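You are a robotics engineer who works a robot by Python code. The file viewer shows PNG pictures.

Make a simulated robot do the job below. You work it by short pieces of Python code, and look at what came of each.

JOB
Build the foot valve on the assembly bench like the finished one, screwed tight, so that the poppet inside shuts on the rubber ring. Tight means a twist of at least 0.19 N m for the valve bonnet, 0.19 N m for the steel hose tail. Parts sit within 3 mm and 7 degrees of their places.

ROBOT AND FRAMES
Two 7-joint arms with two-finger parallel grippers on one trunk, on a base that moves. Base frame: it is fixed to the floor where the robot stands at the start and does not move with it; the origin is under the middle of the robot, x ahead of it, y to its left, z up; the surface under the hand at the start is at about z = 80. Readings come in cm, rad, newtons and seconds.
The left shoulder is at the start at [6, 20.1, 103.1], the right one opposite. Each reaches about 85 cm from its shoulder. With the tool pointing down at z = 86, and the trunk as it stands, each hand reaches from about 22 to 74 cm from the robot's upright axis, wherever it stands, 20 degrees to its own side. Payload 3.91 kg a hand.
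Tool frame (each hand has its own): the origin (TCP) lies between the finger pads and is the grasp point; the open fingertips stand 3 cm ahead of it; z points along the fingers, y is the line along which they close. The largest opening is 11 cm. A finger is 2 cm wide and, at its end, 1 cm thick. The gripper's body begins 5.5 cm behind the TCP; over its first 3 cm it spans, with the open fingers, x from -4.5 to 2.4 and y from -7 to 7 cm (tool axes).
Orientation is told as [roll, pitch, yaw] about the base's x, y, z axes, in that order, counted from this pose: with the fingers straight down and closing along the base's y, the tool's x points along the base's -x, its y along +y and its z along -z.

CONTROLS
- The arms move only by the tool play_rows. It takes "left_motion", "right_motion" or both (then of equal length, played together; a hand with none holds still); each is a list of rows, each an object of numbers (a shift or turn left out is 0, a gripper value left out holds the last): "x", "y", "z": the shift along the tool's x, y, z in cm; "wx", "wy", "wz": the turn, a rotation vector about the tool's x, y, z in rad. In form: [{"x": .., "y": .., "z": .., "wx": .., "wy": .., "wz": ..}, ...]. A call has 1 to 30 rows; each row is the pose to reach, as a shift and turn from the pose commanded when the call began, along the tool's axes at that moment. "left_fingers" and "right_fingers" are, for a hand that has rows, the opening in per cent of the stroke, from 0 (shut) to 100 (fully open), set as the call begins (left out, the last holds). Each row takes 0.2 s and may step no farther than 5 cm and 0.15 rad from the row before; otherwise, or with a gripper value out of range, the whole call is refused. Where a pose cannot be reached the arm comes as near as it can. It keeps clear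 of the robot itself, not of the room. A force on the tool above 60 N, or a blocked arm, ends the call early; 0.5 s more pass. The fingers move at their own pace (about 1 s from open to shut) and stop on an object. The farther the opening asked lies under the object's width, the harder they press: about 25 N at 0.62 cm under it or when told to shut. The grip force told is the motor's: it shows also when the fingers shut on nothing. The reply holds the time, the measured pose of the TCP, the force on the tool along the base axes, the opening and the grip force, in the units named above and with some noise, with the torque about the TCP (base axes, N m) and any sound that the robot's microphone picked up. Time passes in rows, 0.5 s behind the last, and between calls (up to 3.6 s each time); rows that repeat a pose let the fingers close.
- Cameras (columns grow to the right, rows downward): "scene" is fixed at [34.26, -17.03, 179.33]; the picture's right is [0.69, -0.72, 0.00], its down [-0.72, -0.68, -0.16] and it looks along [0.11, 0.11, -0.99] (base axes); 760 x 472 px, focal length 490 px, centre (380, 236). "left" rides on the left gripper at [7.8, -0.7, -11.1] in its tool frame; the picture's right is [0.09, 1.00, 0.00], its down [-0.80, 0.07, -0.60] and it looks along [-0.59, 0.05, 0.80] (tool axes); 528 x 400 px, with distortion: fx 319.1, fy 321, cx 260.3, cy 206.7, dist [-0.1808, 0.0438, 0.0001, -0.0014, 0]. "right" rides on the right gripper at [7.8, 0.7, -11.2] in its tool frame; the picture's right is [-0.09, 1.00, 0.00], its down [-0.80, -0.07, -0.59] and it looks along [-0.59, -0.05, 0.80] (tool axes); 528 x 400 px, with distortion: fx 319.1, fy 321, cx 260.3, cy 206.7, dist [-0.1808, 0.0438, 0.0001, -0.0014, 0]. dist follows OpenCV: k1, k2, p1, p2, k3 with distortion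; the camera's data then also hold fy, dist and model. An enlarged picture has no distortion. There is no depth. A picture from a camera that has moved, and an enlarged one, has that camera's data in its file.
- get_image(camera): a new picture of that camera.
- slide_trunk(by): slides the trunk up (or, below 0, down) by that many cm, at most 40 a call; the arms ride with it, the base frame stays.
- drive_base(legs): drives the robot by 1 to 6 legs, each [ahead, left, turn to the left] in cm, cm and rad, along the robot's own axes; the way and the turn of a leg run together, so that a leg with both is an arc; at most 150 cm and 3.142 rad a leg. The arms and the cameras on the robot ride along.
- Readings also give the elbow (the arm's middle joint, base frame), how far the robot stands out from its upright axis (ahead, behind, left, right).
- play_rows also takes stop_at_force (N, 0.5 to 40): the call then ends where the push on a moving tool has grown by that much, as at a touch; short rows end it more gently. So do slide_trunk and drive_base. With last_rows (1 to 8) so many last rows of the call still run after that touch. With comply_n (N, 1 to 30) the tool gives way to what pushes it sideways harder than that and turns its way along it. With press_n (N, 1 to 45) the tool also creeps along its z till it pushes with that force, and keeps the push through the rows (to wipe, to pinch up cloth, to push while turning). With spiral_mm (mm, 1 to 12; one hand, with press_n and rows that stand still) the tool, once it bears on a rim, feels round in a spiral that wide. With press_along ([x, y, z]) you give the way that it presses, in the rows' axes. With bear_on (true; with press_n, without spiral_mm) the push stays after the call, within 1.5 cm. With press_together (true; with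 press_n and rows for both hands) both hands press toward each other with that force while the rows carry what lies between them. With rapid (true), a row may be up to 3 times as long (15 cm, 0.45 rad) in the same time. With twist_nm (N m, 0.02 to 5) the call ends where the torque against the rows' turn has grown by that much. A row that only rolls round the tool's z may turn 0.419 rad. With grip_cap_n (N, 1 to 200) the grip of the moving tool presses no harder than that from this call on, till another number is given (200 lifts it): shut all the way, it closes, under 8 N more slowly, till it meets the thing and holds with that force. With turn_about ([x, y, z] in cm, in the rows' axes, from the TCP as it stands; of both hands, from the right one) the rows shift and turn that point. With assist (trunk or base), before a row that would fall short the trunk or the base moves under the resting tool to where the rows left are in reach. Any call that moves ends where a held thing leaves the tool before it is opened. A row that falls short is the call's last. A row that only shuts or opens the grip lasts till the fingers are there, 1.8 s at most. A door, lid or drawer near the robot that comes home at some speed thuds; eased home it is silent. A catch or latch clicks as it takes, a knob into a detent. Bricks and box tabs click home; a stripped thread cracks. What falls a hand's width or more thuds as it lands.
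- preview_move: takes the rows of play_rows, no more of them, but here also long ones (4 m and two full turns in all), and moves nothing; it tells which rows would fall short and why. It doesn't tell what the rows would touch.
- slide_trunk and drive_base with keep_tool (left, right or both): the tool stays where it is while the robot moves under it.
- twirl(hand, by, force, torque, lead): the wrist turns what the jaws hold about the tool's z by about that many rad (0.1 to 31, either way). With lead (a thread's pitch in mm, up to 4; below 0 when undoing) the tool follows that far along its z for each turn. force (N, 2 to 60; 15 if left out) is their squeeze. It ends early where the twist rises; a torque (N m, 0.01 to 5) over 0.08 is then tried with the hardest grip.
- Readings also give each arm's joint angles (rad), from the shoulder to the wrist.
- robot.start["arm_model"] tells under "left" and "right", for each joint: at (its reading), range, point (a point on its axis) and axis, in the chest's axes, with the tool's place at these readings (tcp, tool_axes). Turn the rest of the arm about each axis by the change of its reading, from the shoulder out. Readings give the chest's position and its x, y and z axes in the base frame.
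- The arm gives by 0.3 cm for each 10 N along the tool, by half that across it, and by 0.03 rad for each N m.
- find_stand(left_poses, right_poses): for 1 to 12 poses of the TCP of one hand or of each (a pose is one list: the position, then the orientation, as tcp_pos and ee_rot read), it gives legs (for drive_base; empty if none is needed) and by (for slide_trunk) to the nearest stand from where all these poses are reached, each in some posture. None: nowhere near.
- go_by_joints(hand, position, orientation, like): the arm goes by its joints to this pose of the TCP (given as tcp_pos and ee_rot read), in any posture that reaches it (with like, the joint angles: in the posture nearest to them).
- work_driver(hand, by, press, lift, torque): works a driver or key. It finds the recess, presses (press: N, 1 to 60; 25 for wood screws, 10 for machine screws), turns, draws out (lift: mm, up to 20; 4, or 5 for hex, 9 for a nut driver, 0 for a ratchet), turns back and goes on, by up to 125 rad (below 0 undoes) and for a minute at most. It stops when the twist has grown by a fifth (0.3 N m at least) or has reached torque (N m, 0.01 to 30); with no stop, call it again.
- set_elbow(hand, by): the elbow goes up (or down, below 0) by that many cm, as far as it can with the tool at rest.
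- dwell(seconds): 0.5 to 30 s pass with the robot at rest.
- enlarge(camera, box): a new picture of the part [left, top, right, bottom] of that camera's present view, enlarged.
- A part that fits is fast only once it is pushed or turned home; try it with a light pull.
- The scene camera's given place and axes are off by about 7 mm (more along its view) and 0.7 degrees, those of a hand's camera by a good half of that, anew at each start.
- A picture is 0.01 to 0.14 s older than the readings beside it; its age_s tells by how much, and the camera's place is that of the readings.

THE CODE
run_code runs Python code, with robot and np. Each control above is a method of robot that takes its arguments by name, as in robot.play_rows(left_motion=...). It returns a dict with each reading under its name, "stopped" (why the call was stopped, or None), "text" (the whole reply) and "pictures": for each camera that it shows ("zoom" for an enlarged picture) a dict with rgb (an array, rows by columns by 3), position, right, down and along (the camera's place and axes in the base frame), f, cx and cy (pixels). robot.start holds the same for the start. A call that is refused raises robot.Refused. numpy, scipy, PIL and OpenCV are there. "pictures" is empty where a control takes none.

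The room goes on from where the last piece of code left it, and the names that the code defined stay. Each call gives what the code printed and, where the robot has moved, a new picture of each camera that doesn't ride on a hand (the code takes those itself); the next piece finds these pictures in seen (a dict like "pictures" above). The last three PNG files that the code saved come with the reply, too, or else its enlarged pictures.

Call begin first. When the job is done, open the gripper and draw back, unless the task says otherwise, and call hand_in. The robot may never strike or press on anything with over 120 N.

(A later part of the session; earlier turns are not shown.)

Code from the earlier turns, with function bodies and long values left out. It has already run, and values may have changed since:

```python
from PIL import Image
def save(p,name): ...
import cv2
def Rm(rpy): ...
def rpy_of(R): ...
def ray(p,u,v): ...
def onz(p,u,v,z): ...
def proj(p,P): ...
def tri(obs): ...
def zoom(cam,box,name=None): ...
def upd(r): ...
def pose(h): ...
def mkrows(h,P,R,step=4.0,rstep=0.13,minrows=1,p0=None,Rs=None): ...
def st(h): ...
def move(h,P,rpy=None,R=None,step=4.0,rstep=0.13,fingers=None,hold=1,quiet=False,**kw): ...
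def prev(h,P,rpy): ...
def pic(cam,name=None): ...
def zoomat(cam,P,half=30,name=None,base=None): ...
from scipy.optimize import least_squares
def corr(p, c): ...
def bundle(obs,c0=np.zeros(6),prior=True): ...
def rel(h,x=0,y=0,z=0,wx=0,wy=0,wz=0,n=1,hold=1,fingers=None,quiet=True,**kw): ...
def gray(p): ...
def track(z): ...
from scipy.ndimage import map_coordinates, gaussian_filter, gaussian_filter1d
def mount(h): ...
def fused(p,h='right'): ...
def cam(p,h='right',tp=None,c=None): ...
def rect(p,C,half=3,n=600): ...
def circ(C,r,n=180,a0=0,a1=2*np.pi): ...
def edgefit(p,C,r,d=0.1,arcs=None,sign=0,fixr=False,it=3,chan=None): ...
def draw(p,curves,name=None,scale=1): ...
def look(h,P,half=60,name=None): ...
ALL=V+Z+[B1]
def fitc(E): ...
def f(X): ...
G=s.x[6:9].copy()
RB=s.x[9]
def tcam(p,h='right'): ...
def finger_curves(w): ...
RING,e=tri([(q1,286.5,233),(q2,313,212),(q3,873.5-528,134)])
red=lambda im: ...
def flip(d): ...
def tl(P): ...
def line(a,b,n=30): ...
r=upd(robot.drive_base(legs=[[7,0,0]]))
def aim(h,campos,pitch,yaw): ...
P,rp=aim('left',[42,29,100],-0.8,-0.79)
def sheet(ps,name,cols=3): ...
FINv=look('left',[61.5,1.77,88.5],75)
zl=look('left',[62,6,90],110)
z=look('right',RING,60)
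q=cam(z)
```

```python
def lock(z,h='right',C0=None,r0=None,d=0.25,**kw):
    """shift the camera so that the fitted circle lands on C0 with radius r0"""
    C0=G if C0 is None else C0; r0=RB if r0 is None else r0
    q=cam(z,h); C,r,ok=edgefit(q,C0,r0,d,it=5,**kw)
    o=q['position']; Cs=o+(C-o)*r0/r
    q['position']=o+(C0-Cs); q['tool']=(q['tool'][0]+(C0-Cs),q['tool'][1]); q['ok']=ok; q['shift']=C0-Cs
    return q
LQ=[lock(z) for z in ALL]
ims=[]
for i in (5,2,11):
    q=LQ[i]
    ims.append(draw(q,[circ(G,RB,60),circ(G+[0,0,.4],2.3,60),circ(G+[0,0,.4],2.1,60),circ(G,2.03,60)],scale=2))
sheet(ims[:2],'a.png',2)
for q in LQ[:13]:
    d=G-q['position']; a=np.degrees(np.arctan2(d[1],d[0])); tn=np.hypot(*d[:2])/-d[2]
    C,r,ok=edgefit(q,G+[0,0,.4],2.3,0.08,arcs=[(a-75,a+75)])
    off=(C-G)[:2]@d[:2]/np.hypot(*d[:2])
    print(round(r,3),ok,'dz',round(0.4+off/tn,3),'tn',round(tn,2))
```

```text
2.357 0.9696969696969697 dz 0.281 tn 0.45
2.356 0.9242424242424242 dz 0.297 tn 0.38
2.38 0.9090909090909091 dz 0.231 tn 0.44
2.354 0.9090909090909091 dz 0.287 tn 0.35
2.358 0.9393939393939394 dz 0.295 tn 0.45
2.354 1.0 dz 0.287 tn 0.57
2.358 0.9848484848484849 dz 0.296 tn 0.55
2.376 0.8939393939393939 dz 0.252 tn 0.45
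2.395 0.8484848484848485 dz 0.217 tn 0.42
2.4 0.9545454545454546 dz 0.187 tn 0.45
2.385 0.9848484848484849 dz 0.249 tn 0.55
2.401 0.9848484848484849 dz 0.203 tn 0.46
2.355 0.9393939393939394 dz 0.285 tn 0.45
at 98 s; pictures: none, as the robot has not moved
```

View /workdir/runs/start0/a.png

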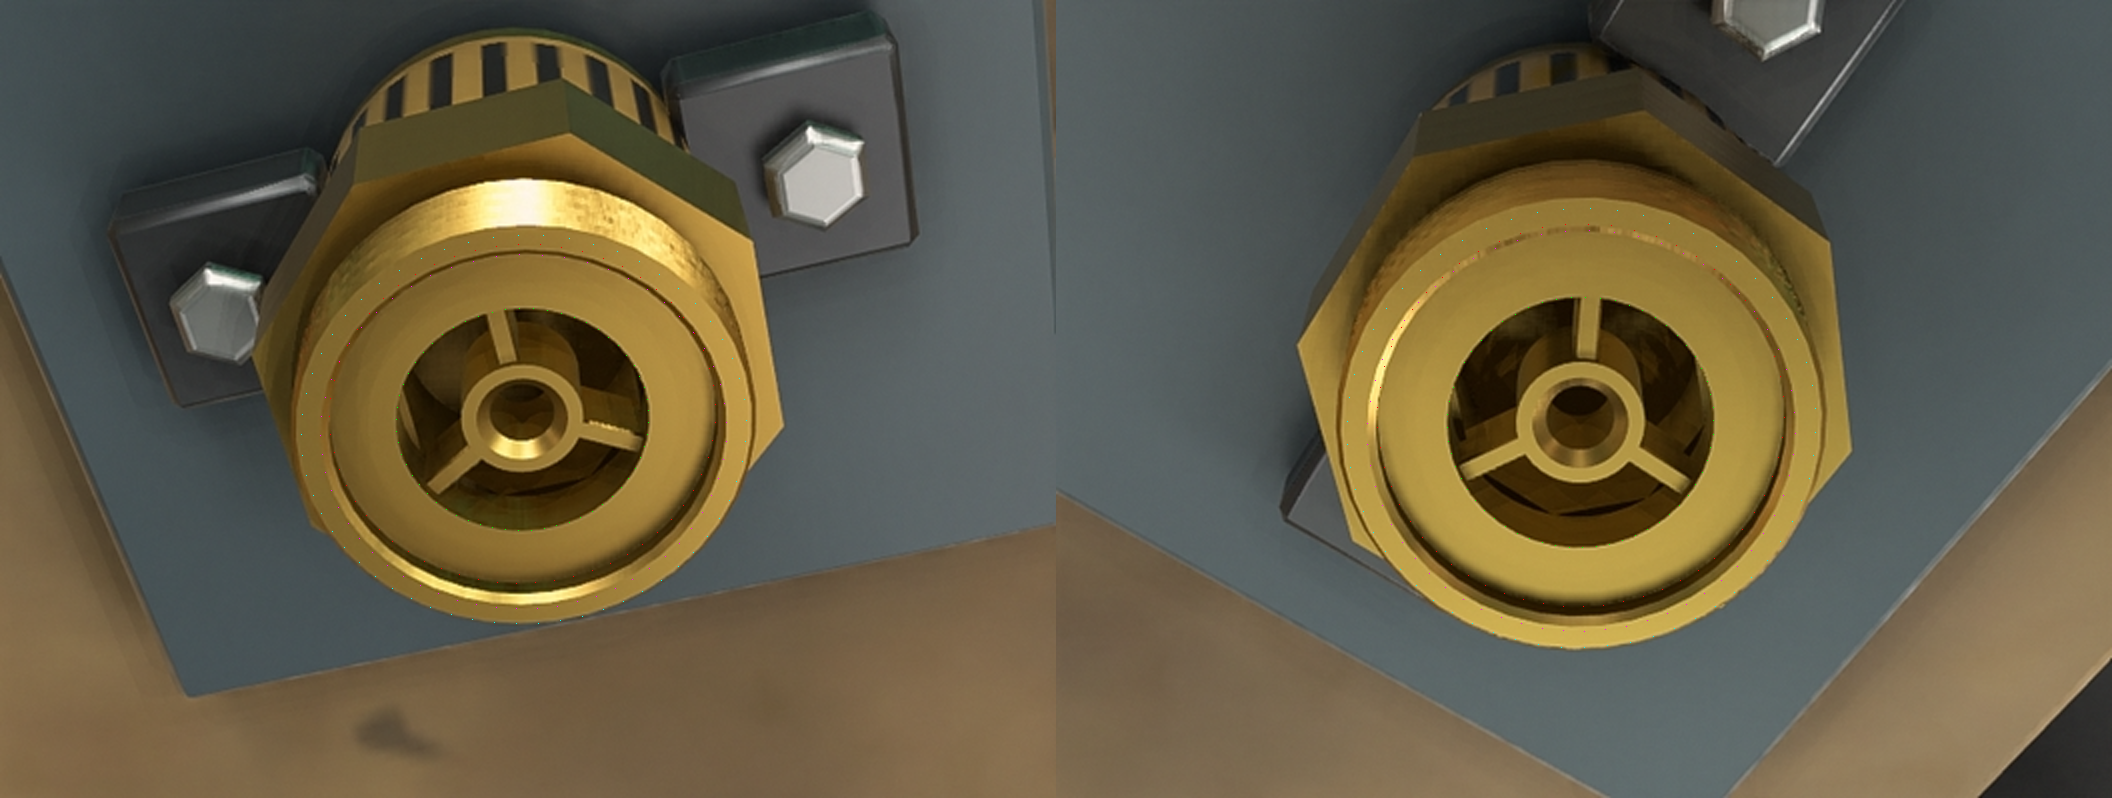

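```python
def ring_rel(z,zc=None):
    q=cam(z); t,R=q['tool']; yaw=np.degrees(rpy_of(R)[2])
    C,r,ok=edgefit(q,RING if zc is None else zc,1.99,0.35,chan=red,arcs=[(yaw-80,yaw+80)],it=5)
    C2,r2,ok2=edgefit(q,C,1.33,0.15,chan=red,arcs=[(yaw+100,yaw+260)],it=4)
    return R.T@(C-t),r,ok,R.T@(C2-t),r2,ok2
print(ring_rel(z))
rel('right',x=-0.08,y=0.04,z=2.6,n=4,stop_at_force=4,quiet=False); upd(robot.dwell(seconds=0.5))
zl=look('left',[62,6,89],110); z=look('right',RING,60); print(ring_rel(z))
sheet([flip(zl),z['wide'],z],'a.png',3)
```

```text
(array([-0.084,  0.047,  5.921]), np.float64(1.9945725981526714), 1.0, array([-0.11 ,  0.046,  5.921]), np.float64(1.3397387574344994), 0.9571428571428572)
right t 99.1 pos [63.01, 8.34, 85.19] rot [0.0, 0.0, 0.791] F [-0.3, -0.3, -1.1] T [-0.02, 0.01, 0.02] w 5.3 gf 0.0 stop None
(array([ 0.025, -0.019,  3.355]), np.float64(1.9900631537754834), 1.0, array([-0.002, -0.019,  3.355]), np.float64(1.342233823834321), 0.9857142857142858)
at 100 s; pictures: scene, a.png
```

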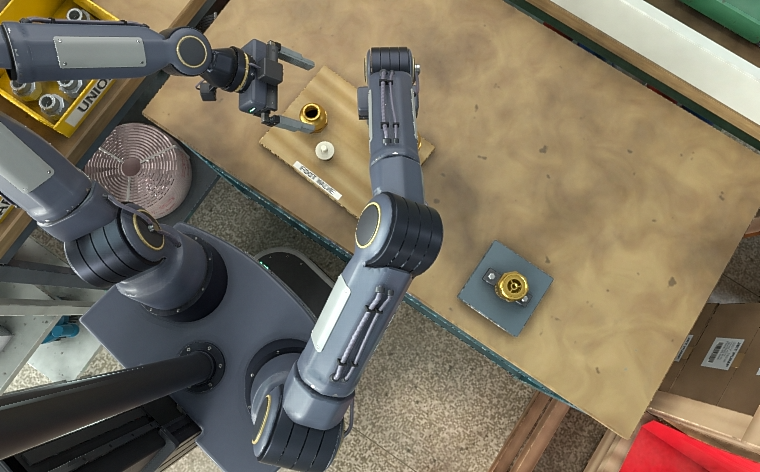

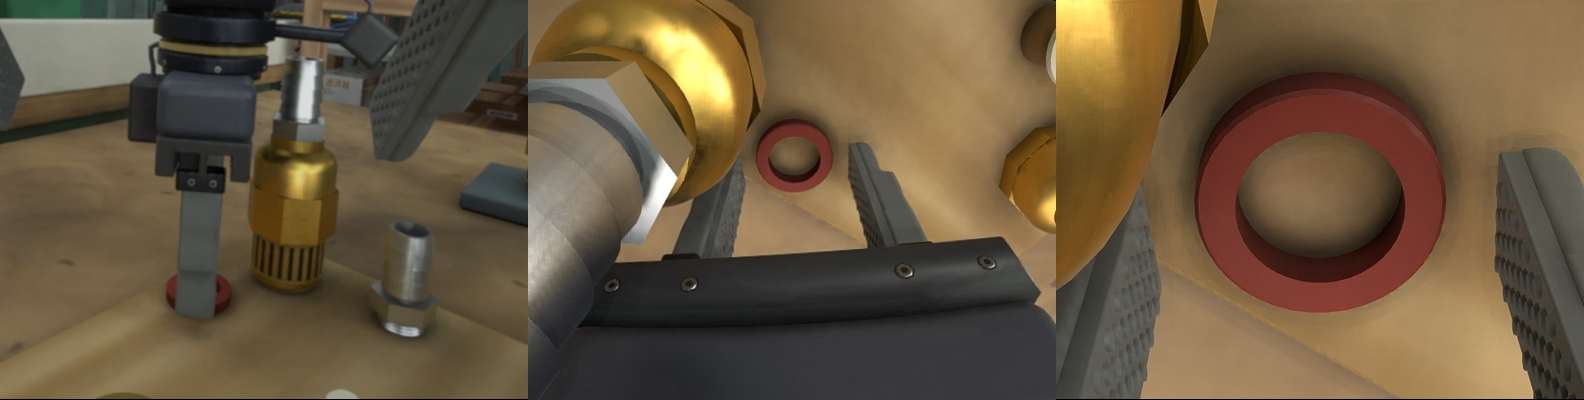

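```python
rel('right',z=1.4,n=14,hold=0,stop_at_force=3,quiet=False); r=upd(robot.dwell(seconds=0.6)); st('right'); print(r['right_mean force'])
zl=look('left',[62,6,89],110); z=look('right',RING,60); print(ring_rel(z))
sheet([flip(zl),z['wide'],z],'a.png',3)
```

```text
right t 102.7 pos [62.91, 8.45, 84.25] rot [0.0, 0.0, 0.791] F [0.0, -0.5, -0.3] T [0.0, 0.0, 0.0] w 5.3 gf 0.1 stop stopped in row 13 (right hand): the force on the tool changed by as much as was asked; the commanded pose now lies on the row's line, as far along as the tool got
right t 103.3 pos [62.91, 8.46, 84.27] rot [0.0, 0.0, 0.791] F [0.1, -0.7, 0.4] T [0.01, -0.01, -0.03] w 5.3 gf 0.1 stop None
[-0.27, 0.08, 0.02]
(array([-0.12 , -0.066,  2.412]), np.float64(2.002307415509268), 1.0, array([-0.154, -0.065,  2.412]), np.float64(1.3534531659670341), 0.9428571428571428)
at 103 s; pictures: scene, a.png
```

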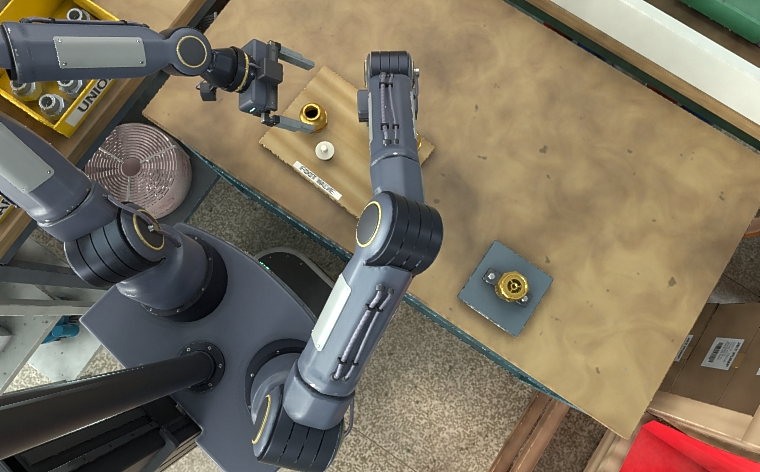

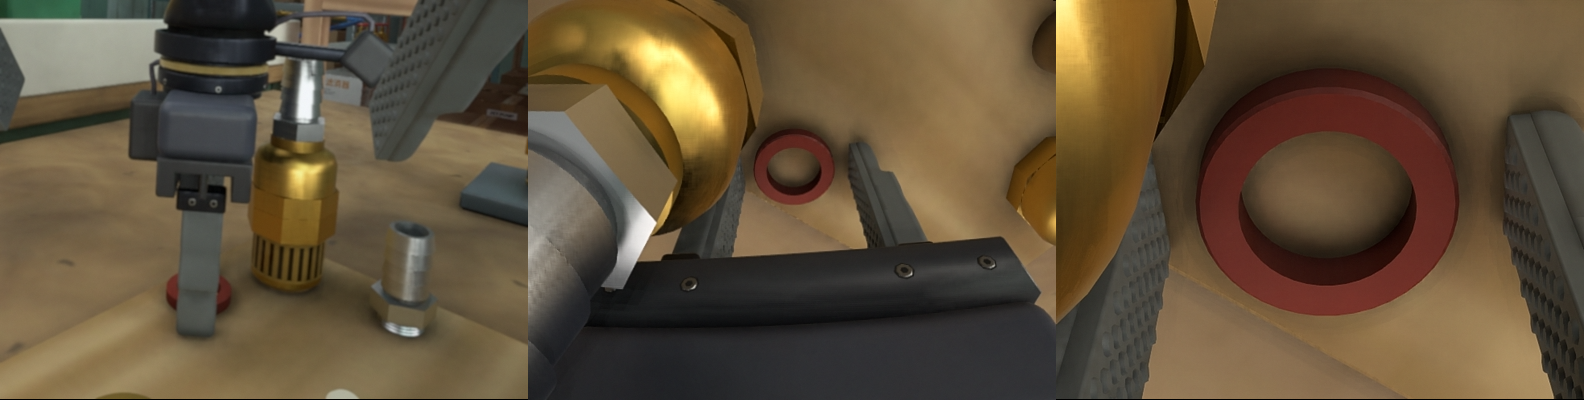

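```python
rel('right',x=-0.05,y=-0.04,z=-0.22,n=1,hold=1)
rel('right',n=1,hold=6,fingers=0,grip_cap_n=8,quiet=False)
z=look('right',RING,60); print(ring_rel(z))
rel('right',z=-1.5,n=3,hold=1,quiet=False)
zl=look('left',[63,8.3,83],40); z2=look('right',RING+[0,0,1.5],60); print(ring_rel(z2,RING+[0,0,1.5]))
sheet([flip(zl),z,z2],'a.png',3)
```

```text
right t 106.5 pos [63.05, 8.5, 84.46] rot [0.0, -0.002, 0.791] F [-0.2, -0.4, 0.2] T [0.0, 0.02, 0.0] w 3.94 gf 7.6 stop None
(array([0.005, 0.014, 2.655]), np.float64(1.9974578444629687), 1.0, array([0.001, 0.01 , 2.655]), np.float64(1.3421154544080993), 0.9714285714285714)
right t 107.5 pos [63.05, 8.4, 85.89] rot [0.0, -0.002, 0.791] F [-0.3, -0.7, -0.6] T [0.01, -0.02, 0.01] w 3.94 gf 7.2 stop None
(array([0.081, 0.017, 2.524]), np.float64(1.9793079550184773), 1.0, array([0.055, 0.015, 2.524]), np.float64(1.3453642234656913), 0.9428571428571428)
at 108 s; pictures: scene, a.png
```

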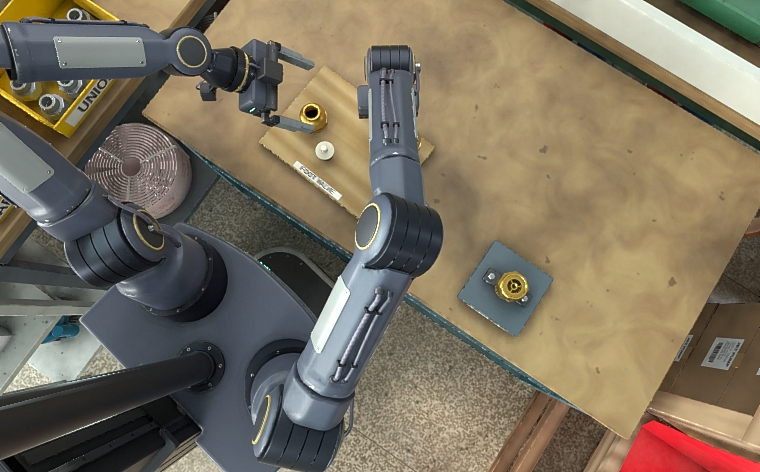

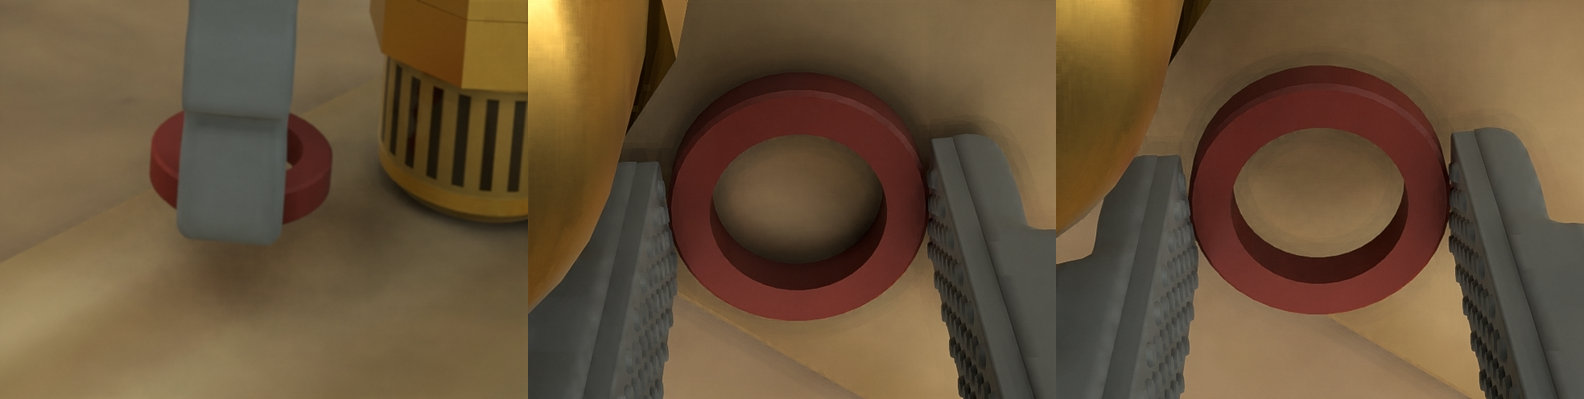

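```python
rel('right',z=-8,n=6,hold=0,stop_at_force=5,quiet=False)
rel('right',z=-9,n=4,hold=1,quiet=False)
move('right',[55,-14,103],[0,0,0.3],step=3,quiet=True)
move('right',[G[0],G[1],97],[0,0,0.0],step=3)
P,rp=aim('left',[45,-2,103],-0.85,-1.25); print(P); prev('left',P,rp)
upd(robot.dwell(seconds=0.5))
z=look('right',G+[0,0,2.5],70,'a.png')
```

```text
right t 111.1 pos [63.03, 8.2, 93.97] rot [0.001, -0.004, 0.792] F [0.0, 0.3, -1.0] T [0.01, 0.0, 0.0] w 3.94 gf 7.6 stop None
right t 112.5 pos [62.98, 8.49, 103.01] rot [0.001, -0.003, 0.792] F [-0.1, -0.4, 0.7] T [-0.02, -0.01, -0.03] w 3.94 gf 7.3 stop None
right t 117.1 pos [54.55, -32.01, 97.12] rot [-0.005, 0.004, -0.001] F [0.0, 0.3, -1.0] T [0.03, 0.02, 0.01] w 3.94 gf 7.2 stop None
[ 49.937 -14.671 101.505]
left hand would fall short: row 2, 3 (row 2: joint 1 at its end (1 is at the shoulder); short by 8.8 cm and 0.122 rad; another posture of the arm reaches the last pose; with assist the robot looks for a place from which the rows are in reach)
at 118 s; pictures: scene, a.png
```

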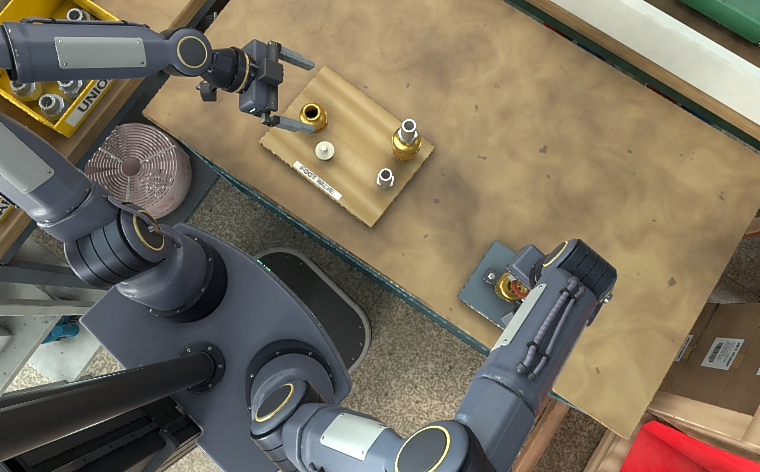

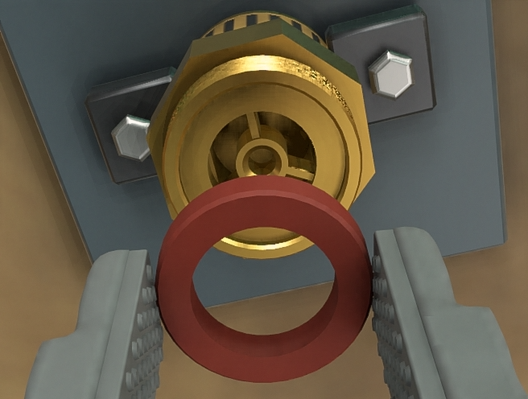

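```python
o5=[(567,133),(753,240),(783,427),(357,184),(253,355)]; o2=[(1645-1056,111),(1830-1056,244),(1851-1056,449),(1416-1056,156),(1299-1056,346)]
OO=[(LQ[5],(u+.5)/2-.5,(v+.5)/2-.5) for u,v in o5]+[(LQ[2],(u+.5)/2-.5,(v+.5)/2-.5) for u,v in o2]
def ngon(C,rc,ph,n): a=ph+np.arange(n)*2*np.pi/n; return np.stack([C[0]+rc*np.cos(a),C[1]+rc*np.sin(a),np.full(n,C[2])],1)
def f(X):
    Vx=ngon(G+[0,0,X[2]],X[0],X[1],8); r=[]
    for q,u,v in OO:
        e=proj(q,Vx)-[u,v]; r+=list(e[np.linalg.norm(e,axis=1).argmin()])
    return np.array(r)
best=min((least_squares(f,[2.9,ph,-0.8]) for ph in (0,.2,.4,.6)),key=lambda s:s.cost); OCT=best.x; print(OCT,best.fun.round(1), 'AF',2*OCT[0]*np.cos(np.pi/8))
def m_circ(C,r,a0=0,a1=360,da=4):
    t=np.radians(np.arange(a0,a1,da)); P=np.stack([C[0]+r*np.cos(t),C[1]+r*np.sin(t),np.full(len(t),C[2])],1)
    return P,np.stack([-np.sin(t),np.cos(t),0*t],1)
def m_poly(Vx,idx=None,k=10):
    P=[];T=[]
    for i in (range(len(Vx)) if idx is None else idx):
        a,b=Vx[i%len(Vx)],Vx[(i+1)%len(Vx)]
        for s_ in np.linspace(.12,.88,k): P.append(a+(b-a)*s_);T.append((b-a)/np.linalg.norm(b-a))
    return np.array(P),np.array(T)
def cat(*ms): return np.vstack([m[0] for m in ms]),np.vstack([m[1] for m in ms])
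def sub(m,mask): return m[0][mask],m[1][mask]
def etrack(q,m,ds=(14,9,6,4,3),d0=np.zeros(3),prior=0.15,mask=None):
    im=np.asarray(q['rgb']).astype('float32'); P,T=m; D=np.array(d0,float)
    for d in ds:
        uv=proj(q,P+D); tn=proj(q,P+D+0.01*T)-uv; tn/=np.linalg.norm(tn,axis=1)[:,None]; n=np.stack([-tn[:,1],tn[:,0]],1)
        ok=(uv[:,0]>d)&(uv[:,0]<im.shape[1]-d)&(uv[:,1]>d)&(uv[:,1]<im.shape[0]-d)
        if mask is not None: ok&=mask[np.clip(uv[:,1].astype(int),0,im.shape[0]-1),np.clip(uv[:,0].astype(int),0,im.shape[1]-1)]
        s_=np.arange(-d-1,d+1.01,0.5); Q=uv[:,None]+s_[None,:,None]*n[:,None]
        pr=np.stack([map_coordinates(im[...,c],[Q[...,1],Q[...,0]],order=1,mode='nearest') for c in range(3)],-1)
        g=np.linalg.norm(gaussian_filter1d(pr,1.5,axis=1,order=1,mode='nearest'),axis=2)*np.exp(-0.5*(s_/(1.2*d))**2)
        j=g[:,2:-2].argmax(1)+2; i=np.arange(len(P)); den=g[i,j-1]-2*g[i,j]+g[i,j+1]
        off=np.clip(0.5*(g[i,j-1]-g[i,j+1])/np.where(abs(den)<1e-6,-1,den),-1,1); E=uv+(s_[j]+0.5*off)[:,None]*n
        f=lambda x:np.r_[((proj(q,P+x)-E)*n).sum(1)[ok],(x-d0)/prior]
        so=least_squares(f,D,loss='cauchy',f_scale=max(0.7,d/5)); D=so.x
    return D,float(np.mean(abs(so.fun[:-3])<1)),int(ok.sum())
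def body_model(q,inner=True,half=95):
    d=q['position']-G; a=np.degrees(np.arctan2(d[1],d[0]))
    oc=m_poly(ngon(G+[0,0,OCT[2]],OCT[0],OCT[1],8)); ang=np.degrees(np.arctan2(oc[0][:,1]-G[1],oc[0][:,0]-G[0])); oc=sub(oc,abs((ang-a+180)%360-180)<half)
    ms=[oc,m_circ(G+[0,0,.3],2.355,a-half,a+half)]
    if inner: ms+=[m_circ(G,RB)]
    return cat(*ms)
for i in (0,5,7,12): print(etrack(LQ[i],body_model(LQ[i],inner=False)))
def notred(z,k=9):
    im=np.asarray(z['rgb']).astype('float32'); m=(im[...,0]>1.55*im[...,1])&(im[...,2]>0.7*im[...,1])
    return cv2.dilate(m.astype('uint8'),np.ones((k,k),'uint8'))==0
q=cam(z); m=body_model(q); D,ok,n=etrack(q,m,mask=notred(z)); print(D,ok,n); t,R=q['tool']; print('seat in tool',R.T@(G+D-t))
draw(q,[m[0]+D],'a.png',2)
```

```text
[ 2.913  0.543 -0.723] [ 1.3  0.1 -0.8  0.8 -0.4 -0.5 -1.6  0.2 -0.3 -0.5 -0.2 -0.1 -0.6 -0.5
 -0.4  1.  -1.1  0.5 -0.4 -1.1] AF 5.382968199844072
(array([-0.027, -0.025,  0.097]), 0.945054945054945, 91)
(array([-0.042,  0.003,  0.085]), 0.978021978021978, 91)
(array([-0.021,  0.023,  0.089]), 0.8021978021978022, 91)
(array([-0.035, -0.007,  0.095]), 0.978021978021978, 91)
[-0.05   0.015  0.04 ] 0.9097222222222222 144
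seat in tool [-0.092  0.058  9.085]
at 118 s; pictures: a.png
```

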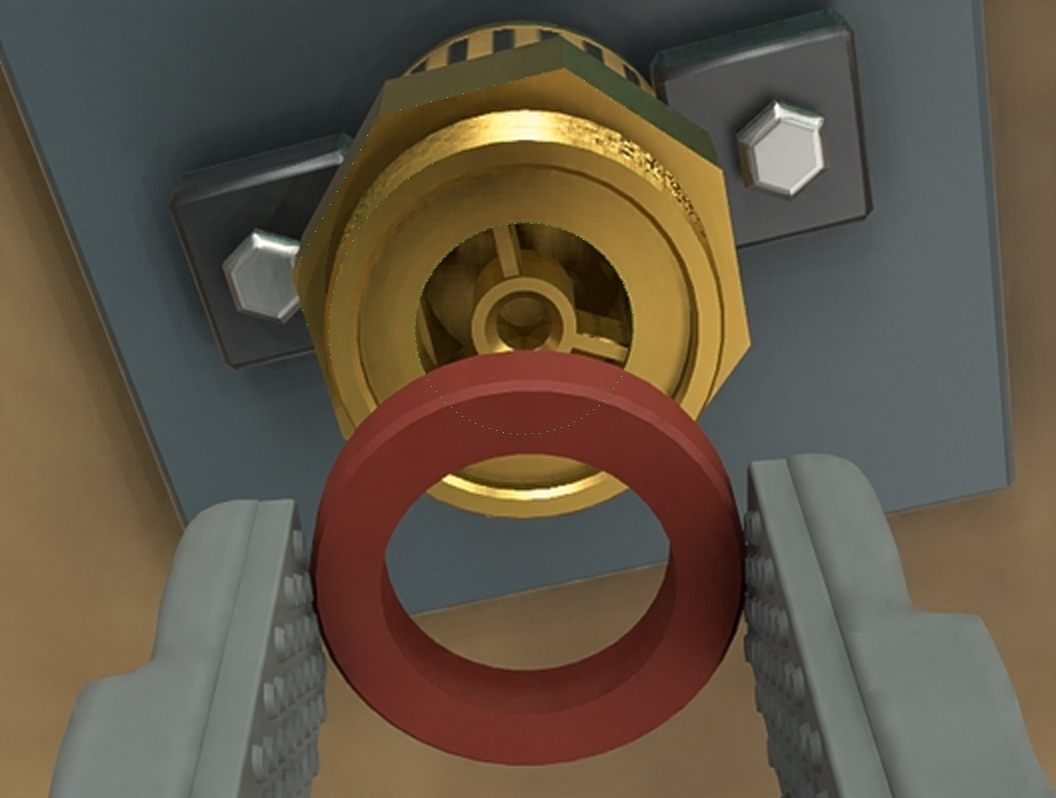

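```python
OCT[0]=2.925
def body_model(q,inner=True,half=95,rim=True):
    d=q['position']-G; a=np.degrees(np.arctan2(d[1],d[0]))
    oc=m_poly(ngon(G+[0,0,OCT[2]],OCT[0],OCT[1],8)); ang=np.degrees(np.arctan2(oc[0][:,1]-G[1],oc[0][:,0]-G[0])); oc=sub(oc,abs((ang-a+180)%360-180)<half)
    ms=[oc]
    if rim: ms+=[m_circ(G+[0,0,.3],2.366,a-half,a+half)]
    if inner: ms+=[m_circ(G,RB)]
    return cat(*ms)
def ring_tool(z,z0=2.62):
    q=tcam(z); C=np.array([0.03,0.015,z0])
    m=cat(m_circ(C,1.342),m_circ(C+[0,0,.08],1.99,125,235))
    D,ok,n=etrack(q,m,ds=(8,5,3)); return C+D,ok
rel('right',x=-0.1,y=0.04,z=4.8,n=4,hold=2,stop_at_force=4,quiet=False); upd(robot.dwell(seconds=0.5))
z=look('right',G+[0,0,.5],65)
q=cam(z); m=body_model(q,half=70); D,ok,n=etrack(q,m,mask=notred(z)); print(D,ok,n); t,R=q['tool']; print('seat in tool',R.T@(G+D-t),'ring',ring_tool(z))
draw(q,[m[0]+D],'a.png',2)
```

```text
right t 120.1 pos [54.66, -31.92, 92.06] rot [-0.005, 0.004, -0.001] F [0.0, 0.5, -0.4] T [-0.02, 0.0, 0.01] w 3.94 gf 7.0 stop None
[ 0.082 -0.027 -0.126] 1.0 106
seat in tool [-0.115 -0.067  4.222] ring (array([0.072, 0.016, 2.483]), 0.940677966101695)
at 121 s; pictures: scene, a.png
```

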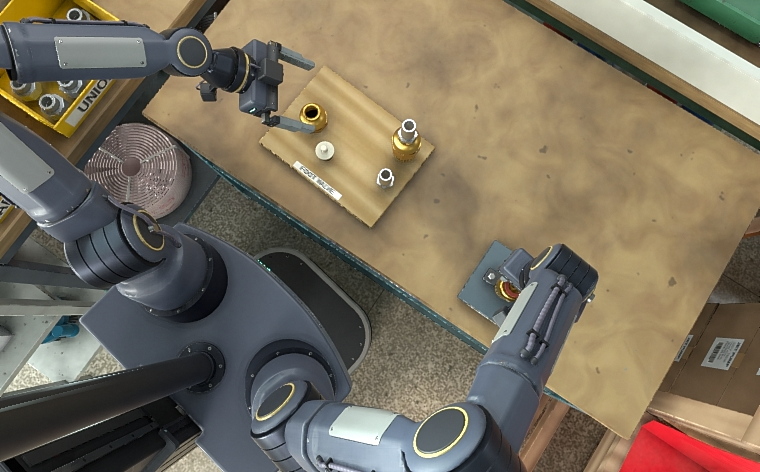

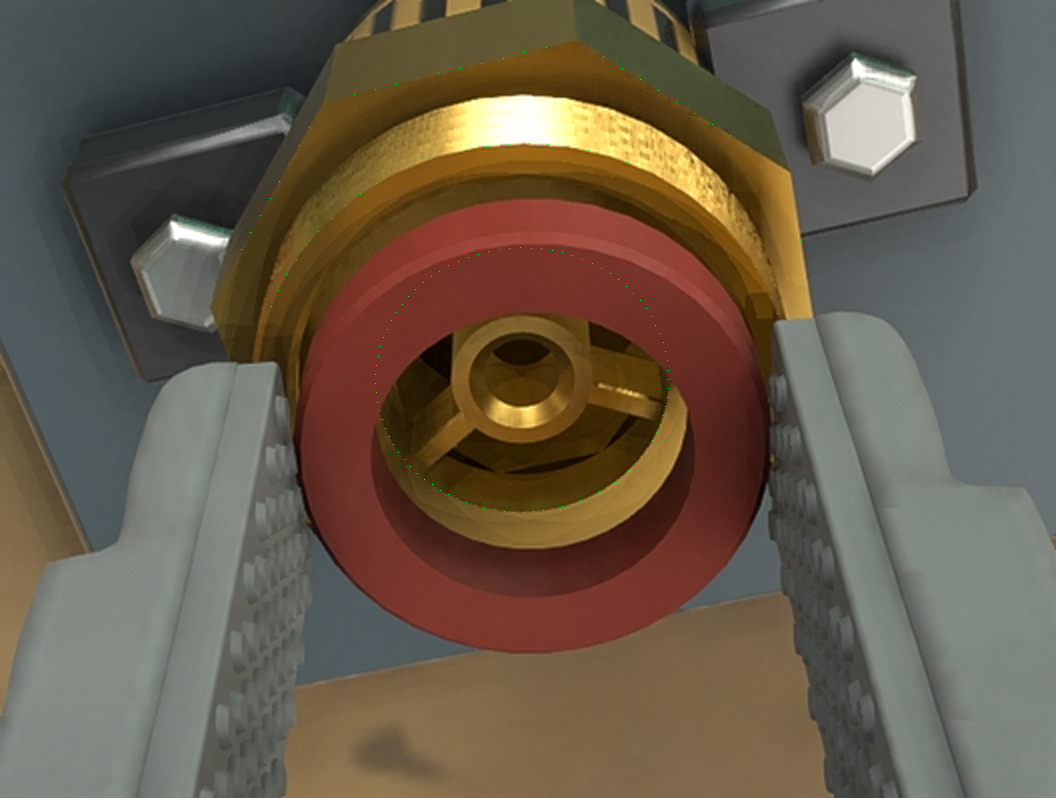

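```python
def seat(z,half=70,mask=None,name=None,**kw):
    q=cam(z); m=body_model(q,half=half,**kw); D,ok,n=etrack(q,m,mask=mask); t,R=q['tool']
    if name: draw(q,[m[0]+D],name,2)
    P=R.T@(G+D-t); print('seat in tool',P,'D',D,round(ok,2),n); return P
rel('right',x=-0.16,y=-0.08,z=0.3,n=2,hold=2,quiet=False); upd(robot.dwell(seconds=0.5))
z=look('right',G+[0,0,.5],65); seat(z,mask=notred(z),name='a.png'); print(ring_tool(z))
```

```text
right t 121.5 pos [54.73, -32.03, 91.89] rot [-0.005, 0.004, -0.001] F [-0.5, -0.4, -0.6] T [-0.02, 0.0, -0.01] w 3.94 gf 7.5 stop None
seat in tool [0.054 0.016 4.035] D [ 0.006 -0.079 -0.105] 0.95 104
(array([0.075, 0.015, 2.479]), 0.9491525423728814)
at 122 s; pictures: scene, a.png
```

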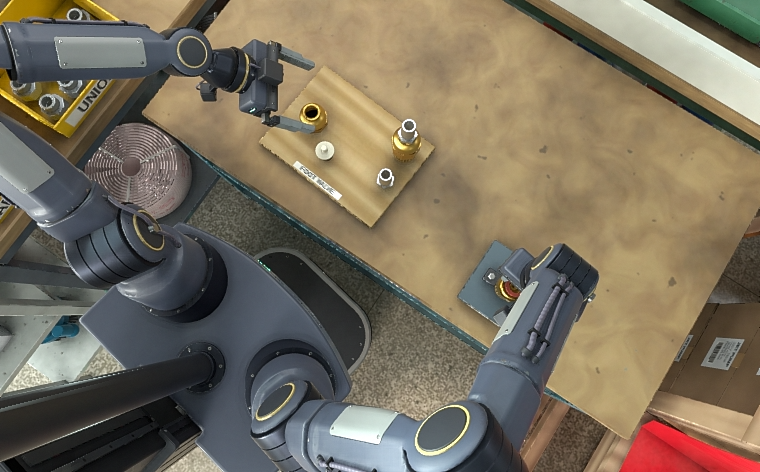

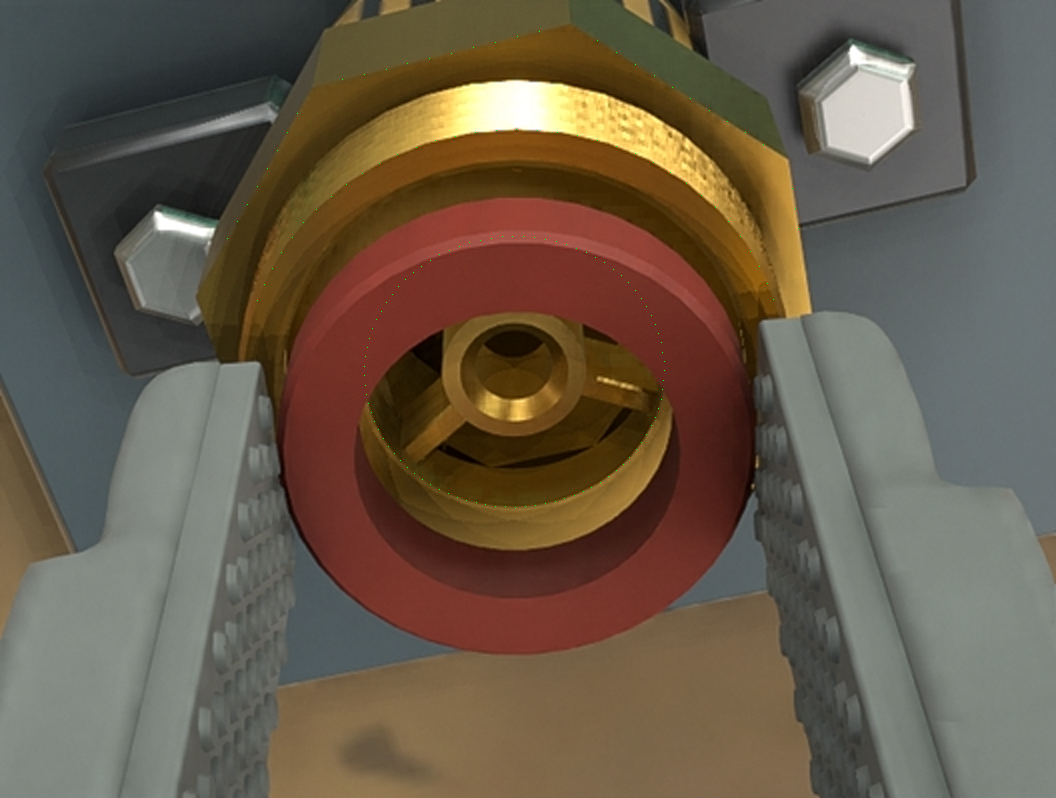

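```python
rel('right',z=1.0,n=10,hold=0,stop_at_force=3,quiet=False); r=upd(robot.dwell(seconds=0.6)); st('right'); print(r['right_mean force'])
z=look('right',G+[0,0,.5],65); seat(z,mask=notred(z),name='a.png',inner=False); print(ring_tool(z))
```

```text
right t 124.7 pos [54.83, -32.04, 91.24] rot [-0.005, 0.004, -0.001] F [0.1, -0.7, -0.4] T [0.0, -0.01, 0.01] w 3.94 gf 6.7 stop stopped in row 10 (right hand): the force on the tool changed by as much as was asked; the commanded pose now lies on the row's line, as far along as the tool got
right t 125.3 pos [54.84, -32.03, 91.26] rot [-0.005, 0.004, -0.001] F [1.6, 0.0, 0.4] T [-0.01, -0.03, 0.01] w 3.94 gf 7.3 stop None
[-0.18, -0.01, 0.18]
seat in tool [0.117 0.048 3.269] D [ 0.012 -0.023 -0.024] 0.92 66
(array([0.05 , 0.015, 2.522]), 0.9915254237288136)
at 125 s; pictures: scene, a.png
```

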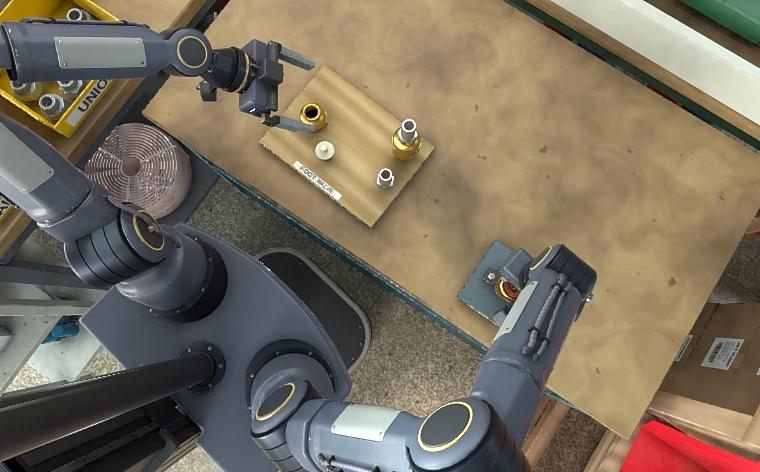

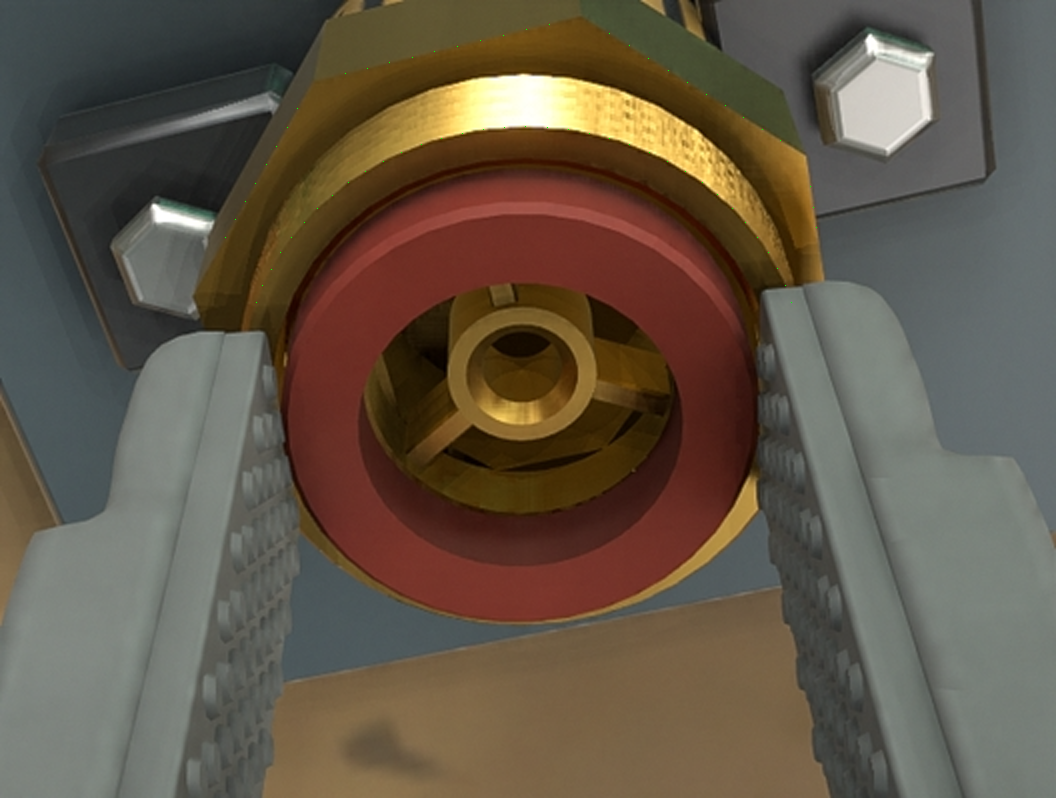

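```python
rel('right',z=-0.03,hold=4,fingers=52,quiet=False)
rel('right',z=-5,n=4,hold=2,quiet=False); upd(robot.dwell(seconds=0.5))
z=look('right',G+[0,0,.5],55); P=seat(z,mask=notred(z),inner=False)
q=cam(z); t,R=q['tool']; S0=R@P+t
m=m_circ(S0+[0,0,0.8],1.342); print('ring top rel',etrack(q,m,ds=(8,5,3)))
draw(q,[m[0],circ(S0+[0,0,.72],1.99),circ(S0,1.34)],'a.png',2)
```

```text
right t 126.8 pos [54.87, -32.06, 91.25] rot [-0.003, 0.002, -0.001] F [0.7, -0.5, 0.1] T [-0.02, 0.02, 0.0] w 5.74 gf 0.0 stop None
right t 128.2 pos [54.89, -31.92, 96.26] rot [-0.003, 0.002, -0.001] F [0.1, -0.4, -0.5] T [0.01, -0.02, 0.0] w 5.74 gf 0.1 stop None
seat in tool [ 0.327 -0.076  7.552] D [-0.137 -0.067  0.707] 0.62 66
ring top rel (array([ 0.275,  0.075, -0.847]), 0.9888888888888889, 90)
at 129 s; pictures: scene, a.png
```

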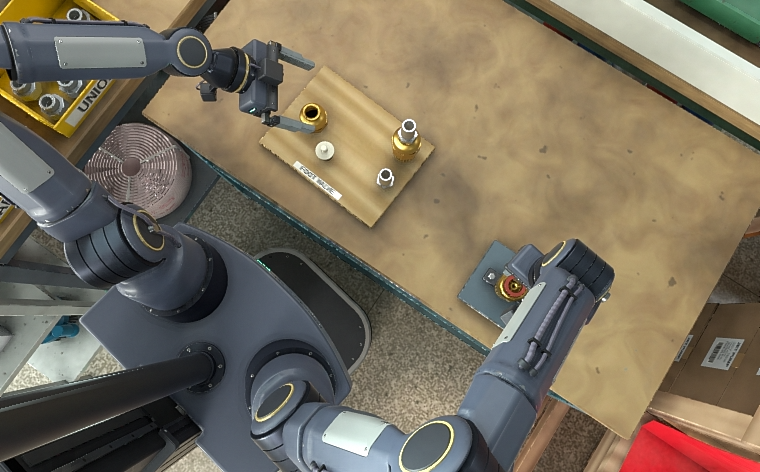

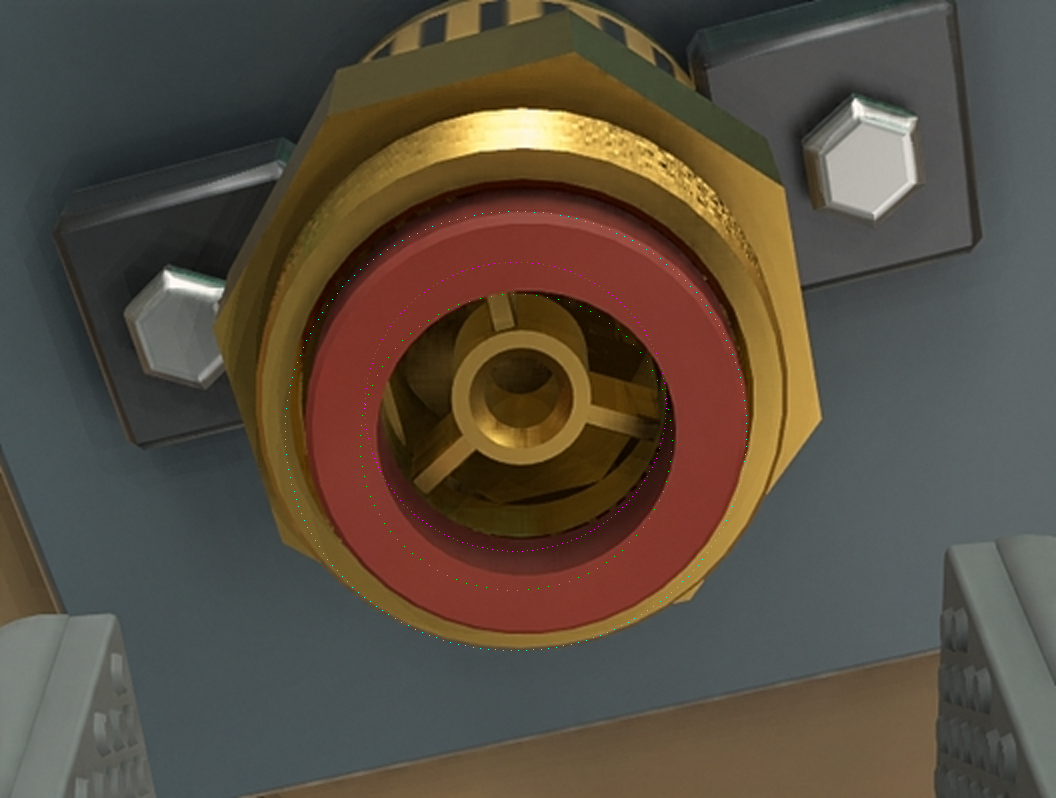

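```python
def mtrack(q,m,mask=None,d0=np.zeros(3),spread=0.12,ds=(6,4,3,2)):
    best=None
    for dx in (0,-spread,spread):
        for dy in (0,-spread,spread):
            r=etrack(q,m,ds=ds,d0=np.array(d0)+[dx,dy,0],mask=mask,prior=0.12)
            if best is None or r[1]>best[1]+1e-6: best=r
    return best
def seat(z,half=80,mask=None,name=None,**kw):
    q=cam(z); m=body_model(q,half=half,**kw); D,ok,n=mtrack(q,m,mask=mask); t,R=q['tool']
    if name: draw(q,[m[0]+D],name,2)
    P=R.T@(G+D-t); print('seat in tool',P,'D',D,round(ok,2),n); return P
def ringcheck(z):
    P=seat(z,mask=notred(z),inner=False,half=100)
    q=cam(z); t,R=q['tool']; S0=R@P+t
    m=m_circ(S0+[0,0,0.8],1.342); print('ring top rel',etrack(q,m,ds=(8,5,3)))
    return draw(q,[m[0],circ(S0+[0,0,.72],1.99),circ(S0,1.34)])
d1=ringcheck(z)
move('right',G+[0,0,8],[0,0,1.5]); upd(robot.dwell(seconds=0.5))
z=look('right',G+[0,0,.5],55); d2=ringcheck(z); sheet([d1,d2],'a.png',2)
```

```text
seat in tool [ 0.121 -0.031  8.267] D [ 0.068 -0.023 -0.008] 1.0 94
ring top rel (array([ 0.068,  0.031, -0.131]), 0.9888888888888889, 90)
right t 131.6 pos [54.5, -32.15, 95.9] rot [-0.001, -0.006, 1.499] F [0.1, 0.0, 0.3] T [-0.01, 0.02, 0.03] w 5.74 gf 0.1 stop None
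seat in tool [-0.034 -0.075  7.93 ] D [-0.075 -0.065 -0.043] 1.0 93
ring top rel (array([ 0.028,  0.094, -0.156]), 0.9555555555555556, 90)
at 132 s; pictures: scene, a.png
```

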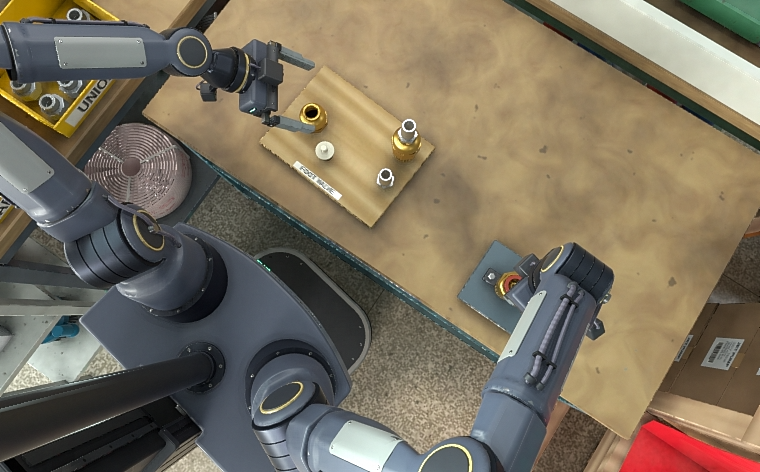

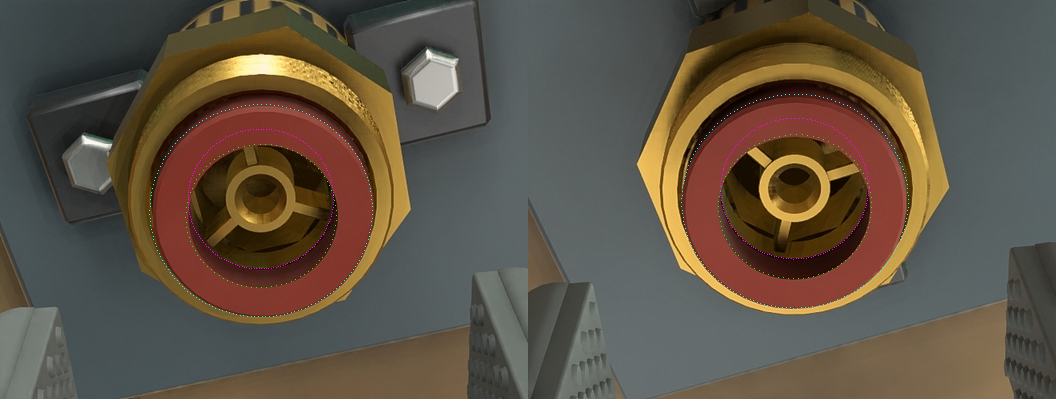

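```python
P,rp=aim('left',[31,33,99],-0.8,-0.79); print(P); prev('left',P,rp)
move('left',P,rp)
POP=np.array([49.94,13.21,85.54])
move('right',[52,-15,103],[0,0,0.79],quiet=True)
move('right',[50,13.2,101],[0,0,0.79],quiet=True)
move('right',POP+[0,0,8],[0,0,0.79],fingers=45); upd(robot.dwell(seconds=0.5))
zl=look('left',POP-[0,0,1.5],40); z=look('right',POP-[0,0,1],50); PV1=z; PL1=zl
sheet([flip(zl),z,flip(zl['wide']),z['wide']],'a.png',2)
```

```text
[40.985 23.903 96.828]
every row is in reach
left t 134.0 pos [41.03, 24.19, 96.59] rot [0.002, -0.803, -0.794] F [-0.4, 0.3, 0.1] T [-0.01, 0.01, -0.01] w 11.0 gf 0.0 stop None
right t 139.5 pos [49.98, 13.34, 93.72] rot [-0.007, -0.002, 0.791] F [-0.5, 0.6, 0.0] T [0.01, -0.01, 0.02] w 5.13 gf 0.1 stop None
at 140 s; pictures: scene, a.png
```

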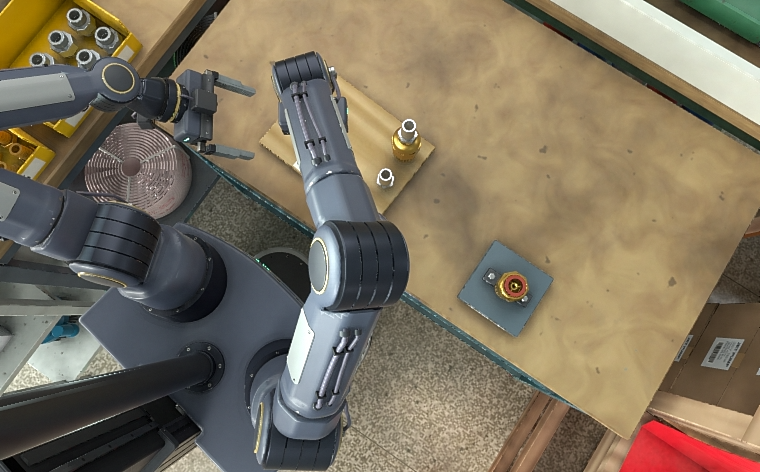

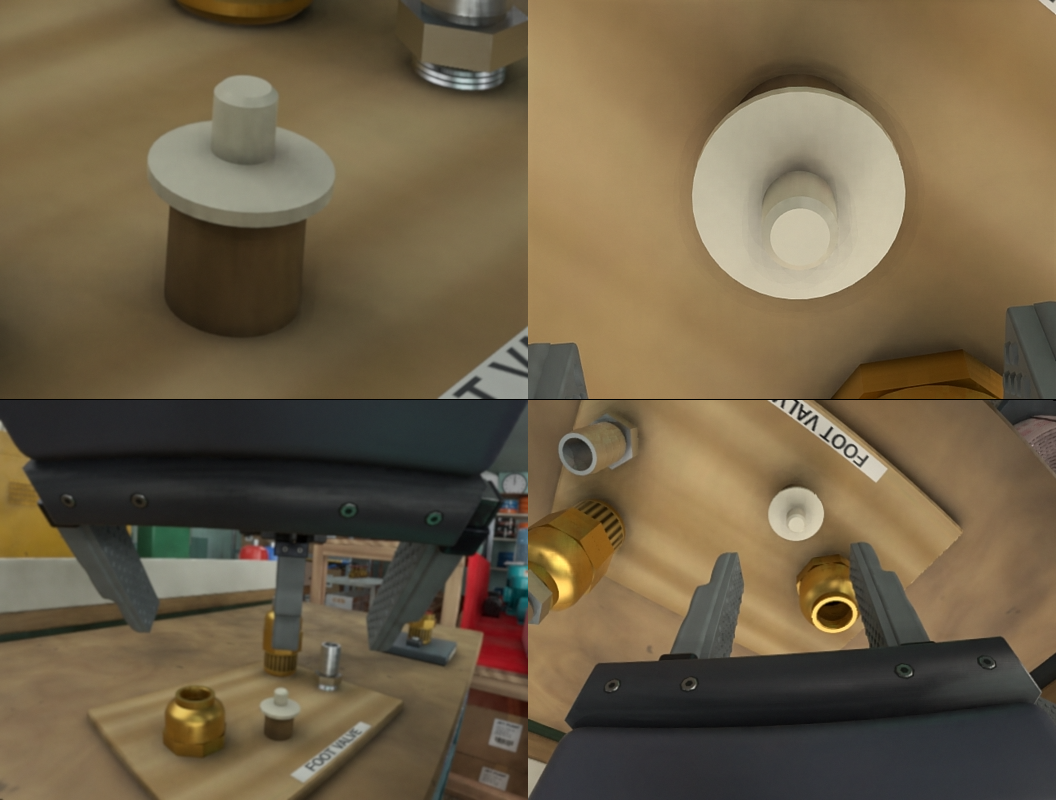

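```python
BON=np.array([53.4,20.4,85.6])
BV1=look('right',BON-[0,0,2],60)
move('right',POP+[1,2,9],[0,0,-0.7]); upd(robot.dwell(seconds=0.5))
PV2=look('right',POP-[0,0,1],50); BV2=look('right',BON-[0,0,2],60)
sheet([PV1,PV2,BV1,BV2],'a.png',2)
```

```text
right t 143.0 pos [50.89, 15.18, 94.55] rot [-0.003, 0.004, -0.701] F [0.4, 0.1, -0.1] T [0.01, 0.02, 0.01] w 5.11 gf 0.0 stop None
at 144 s; pictures: scene, a.png
```

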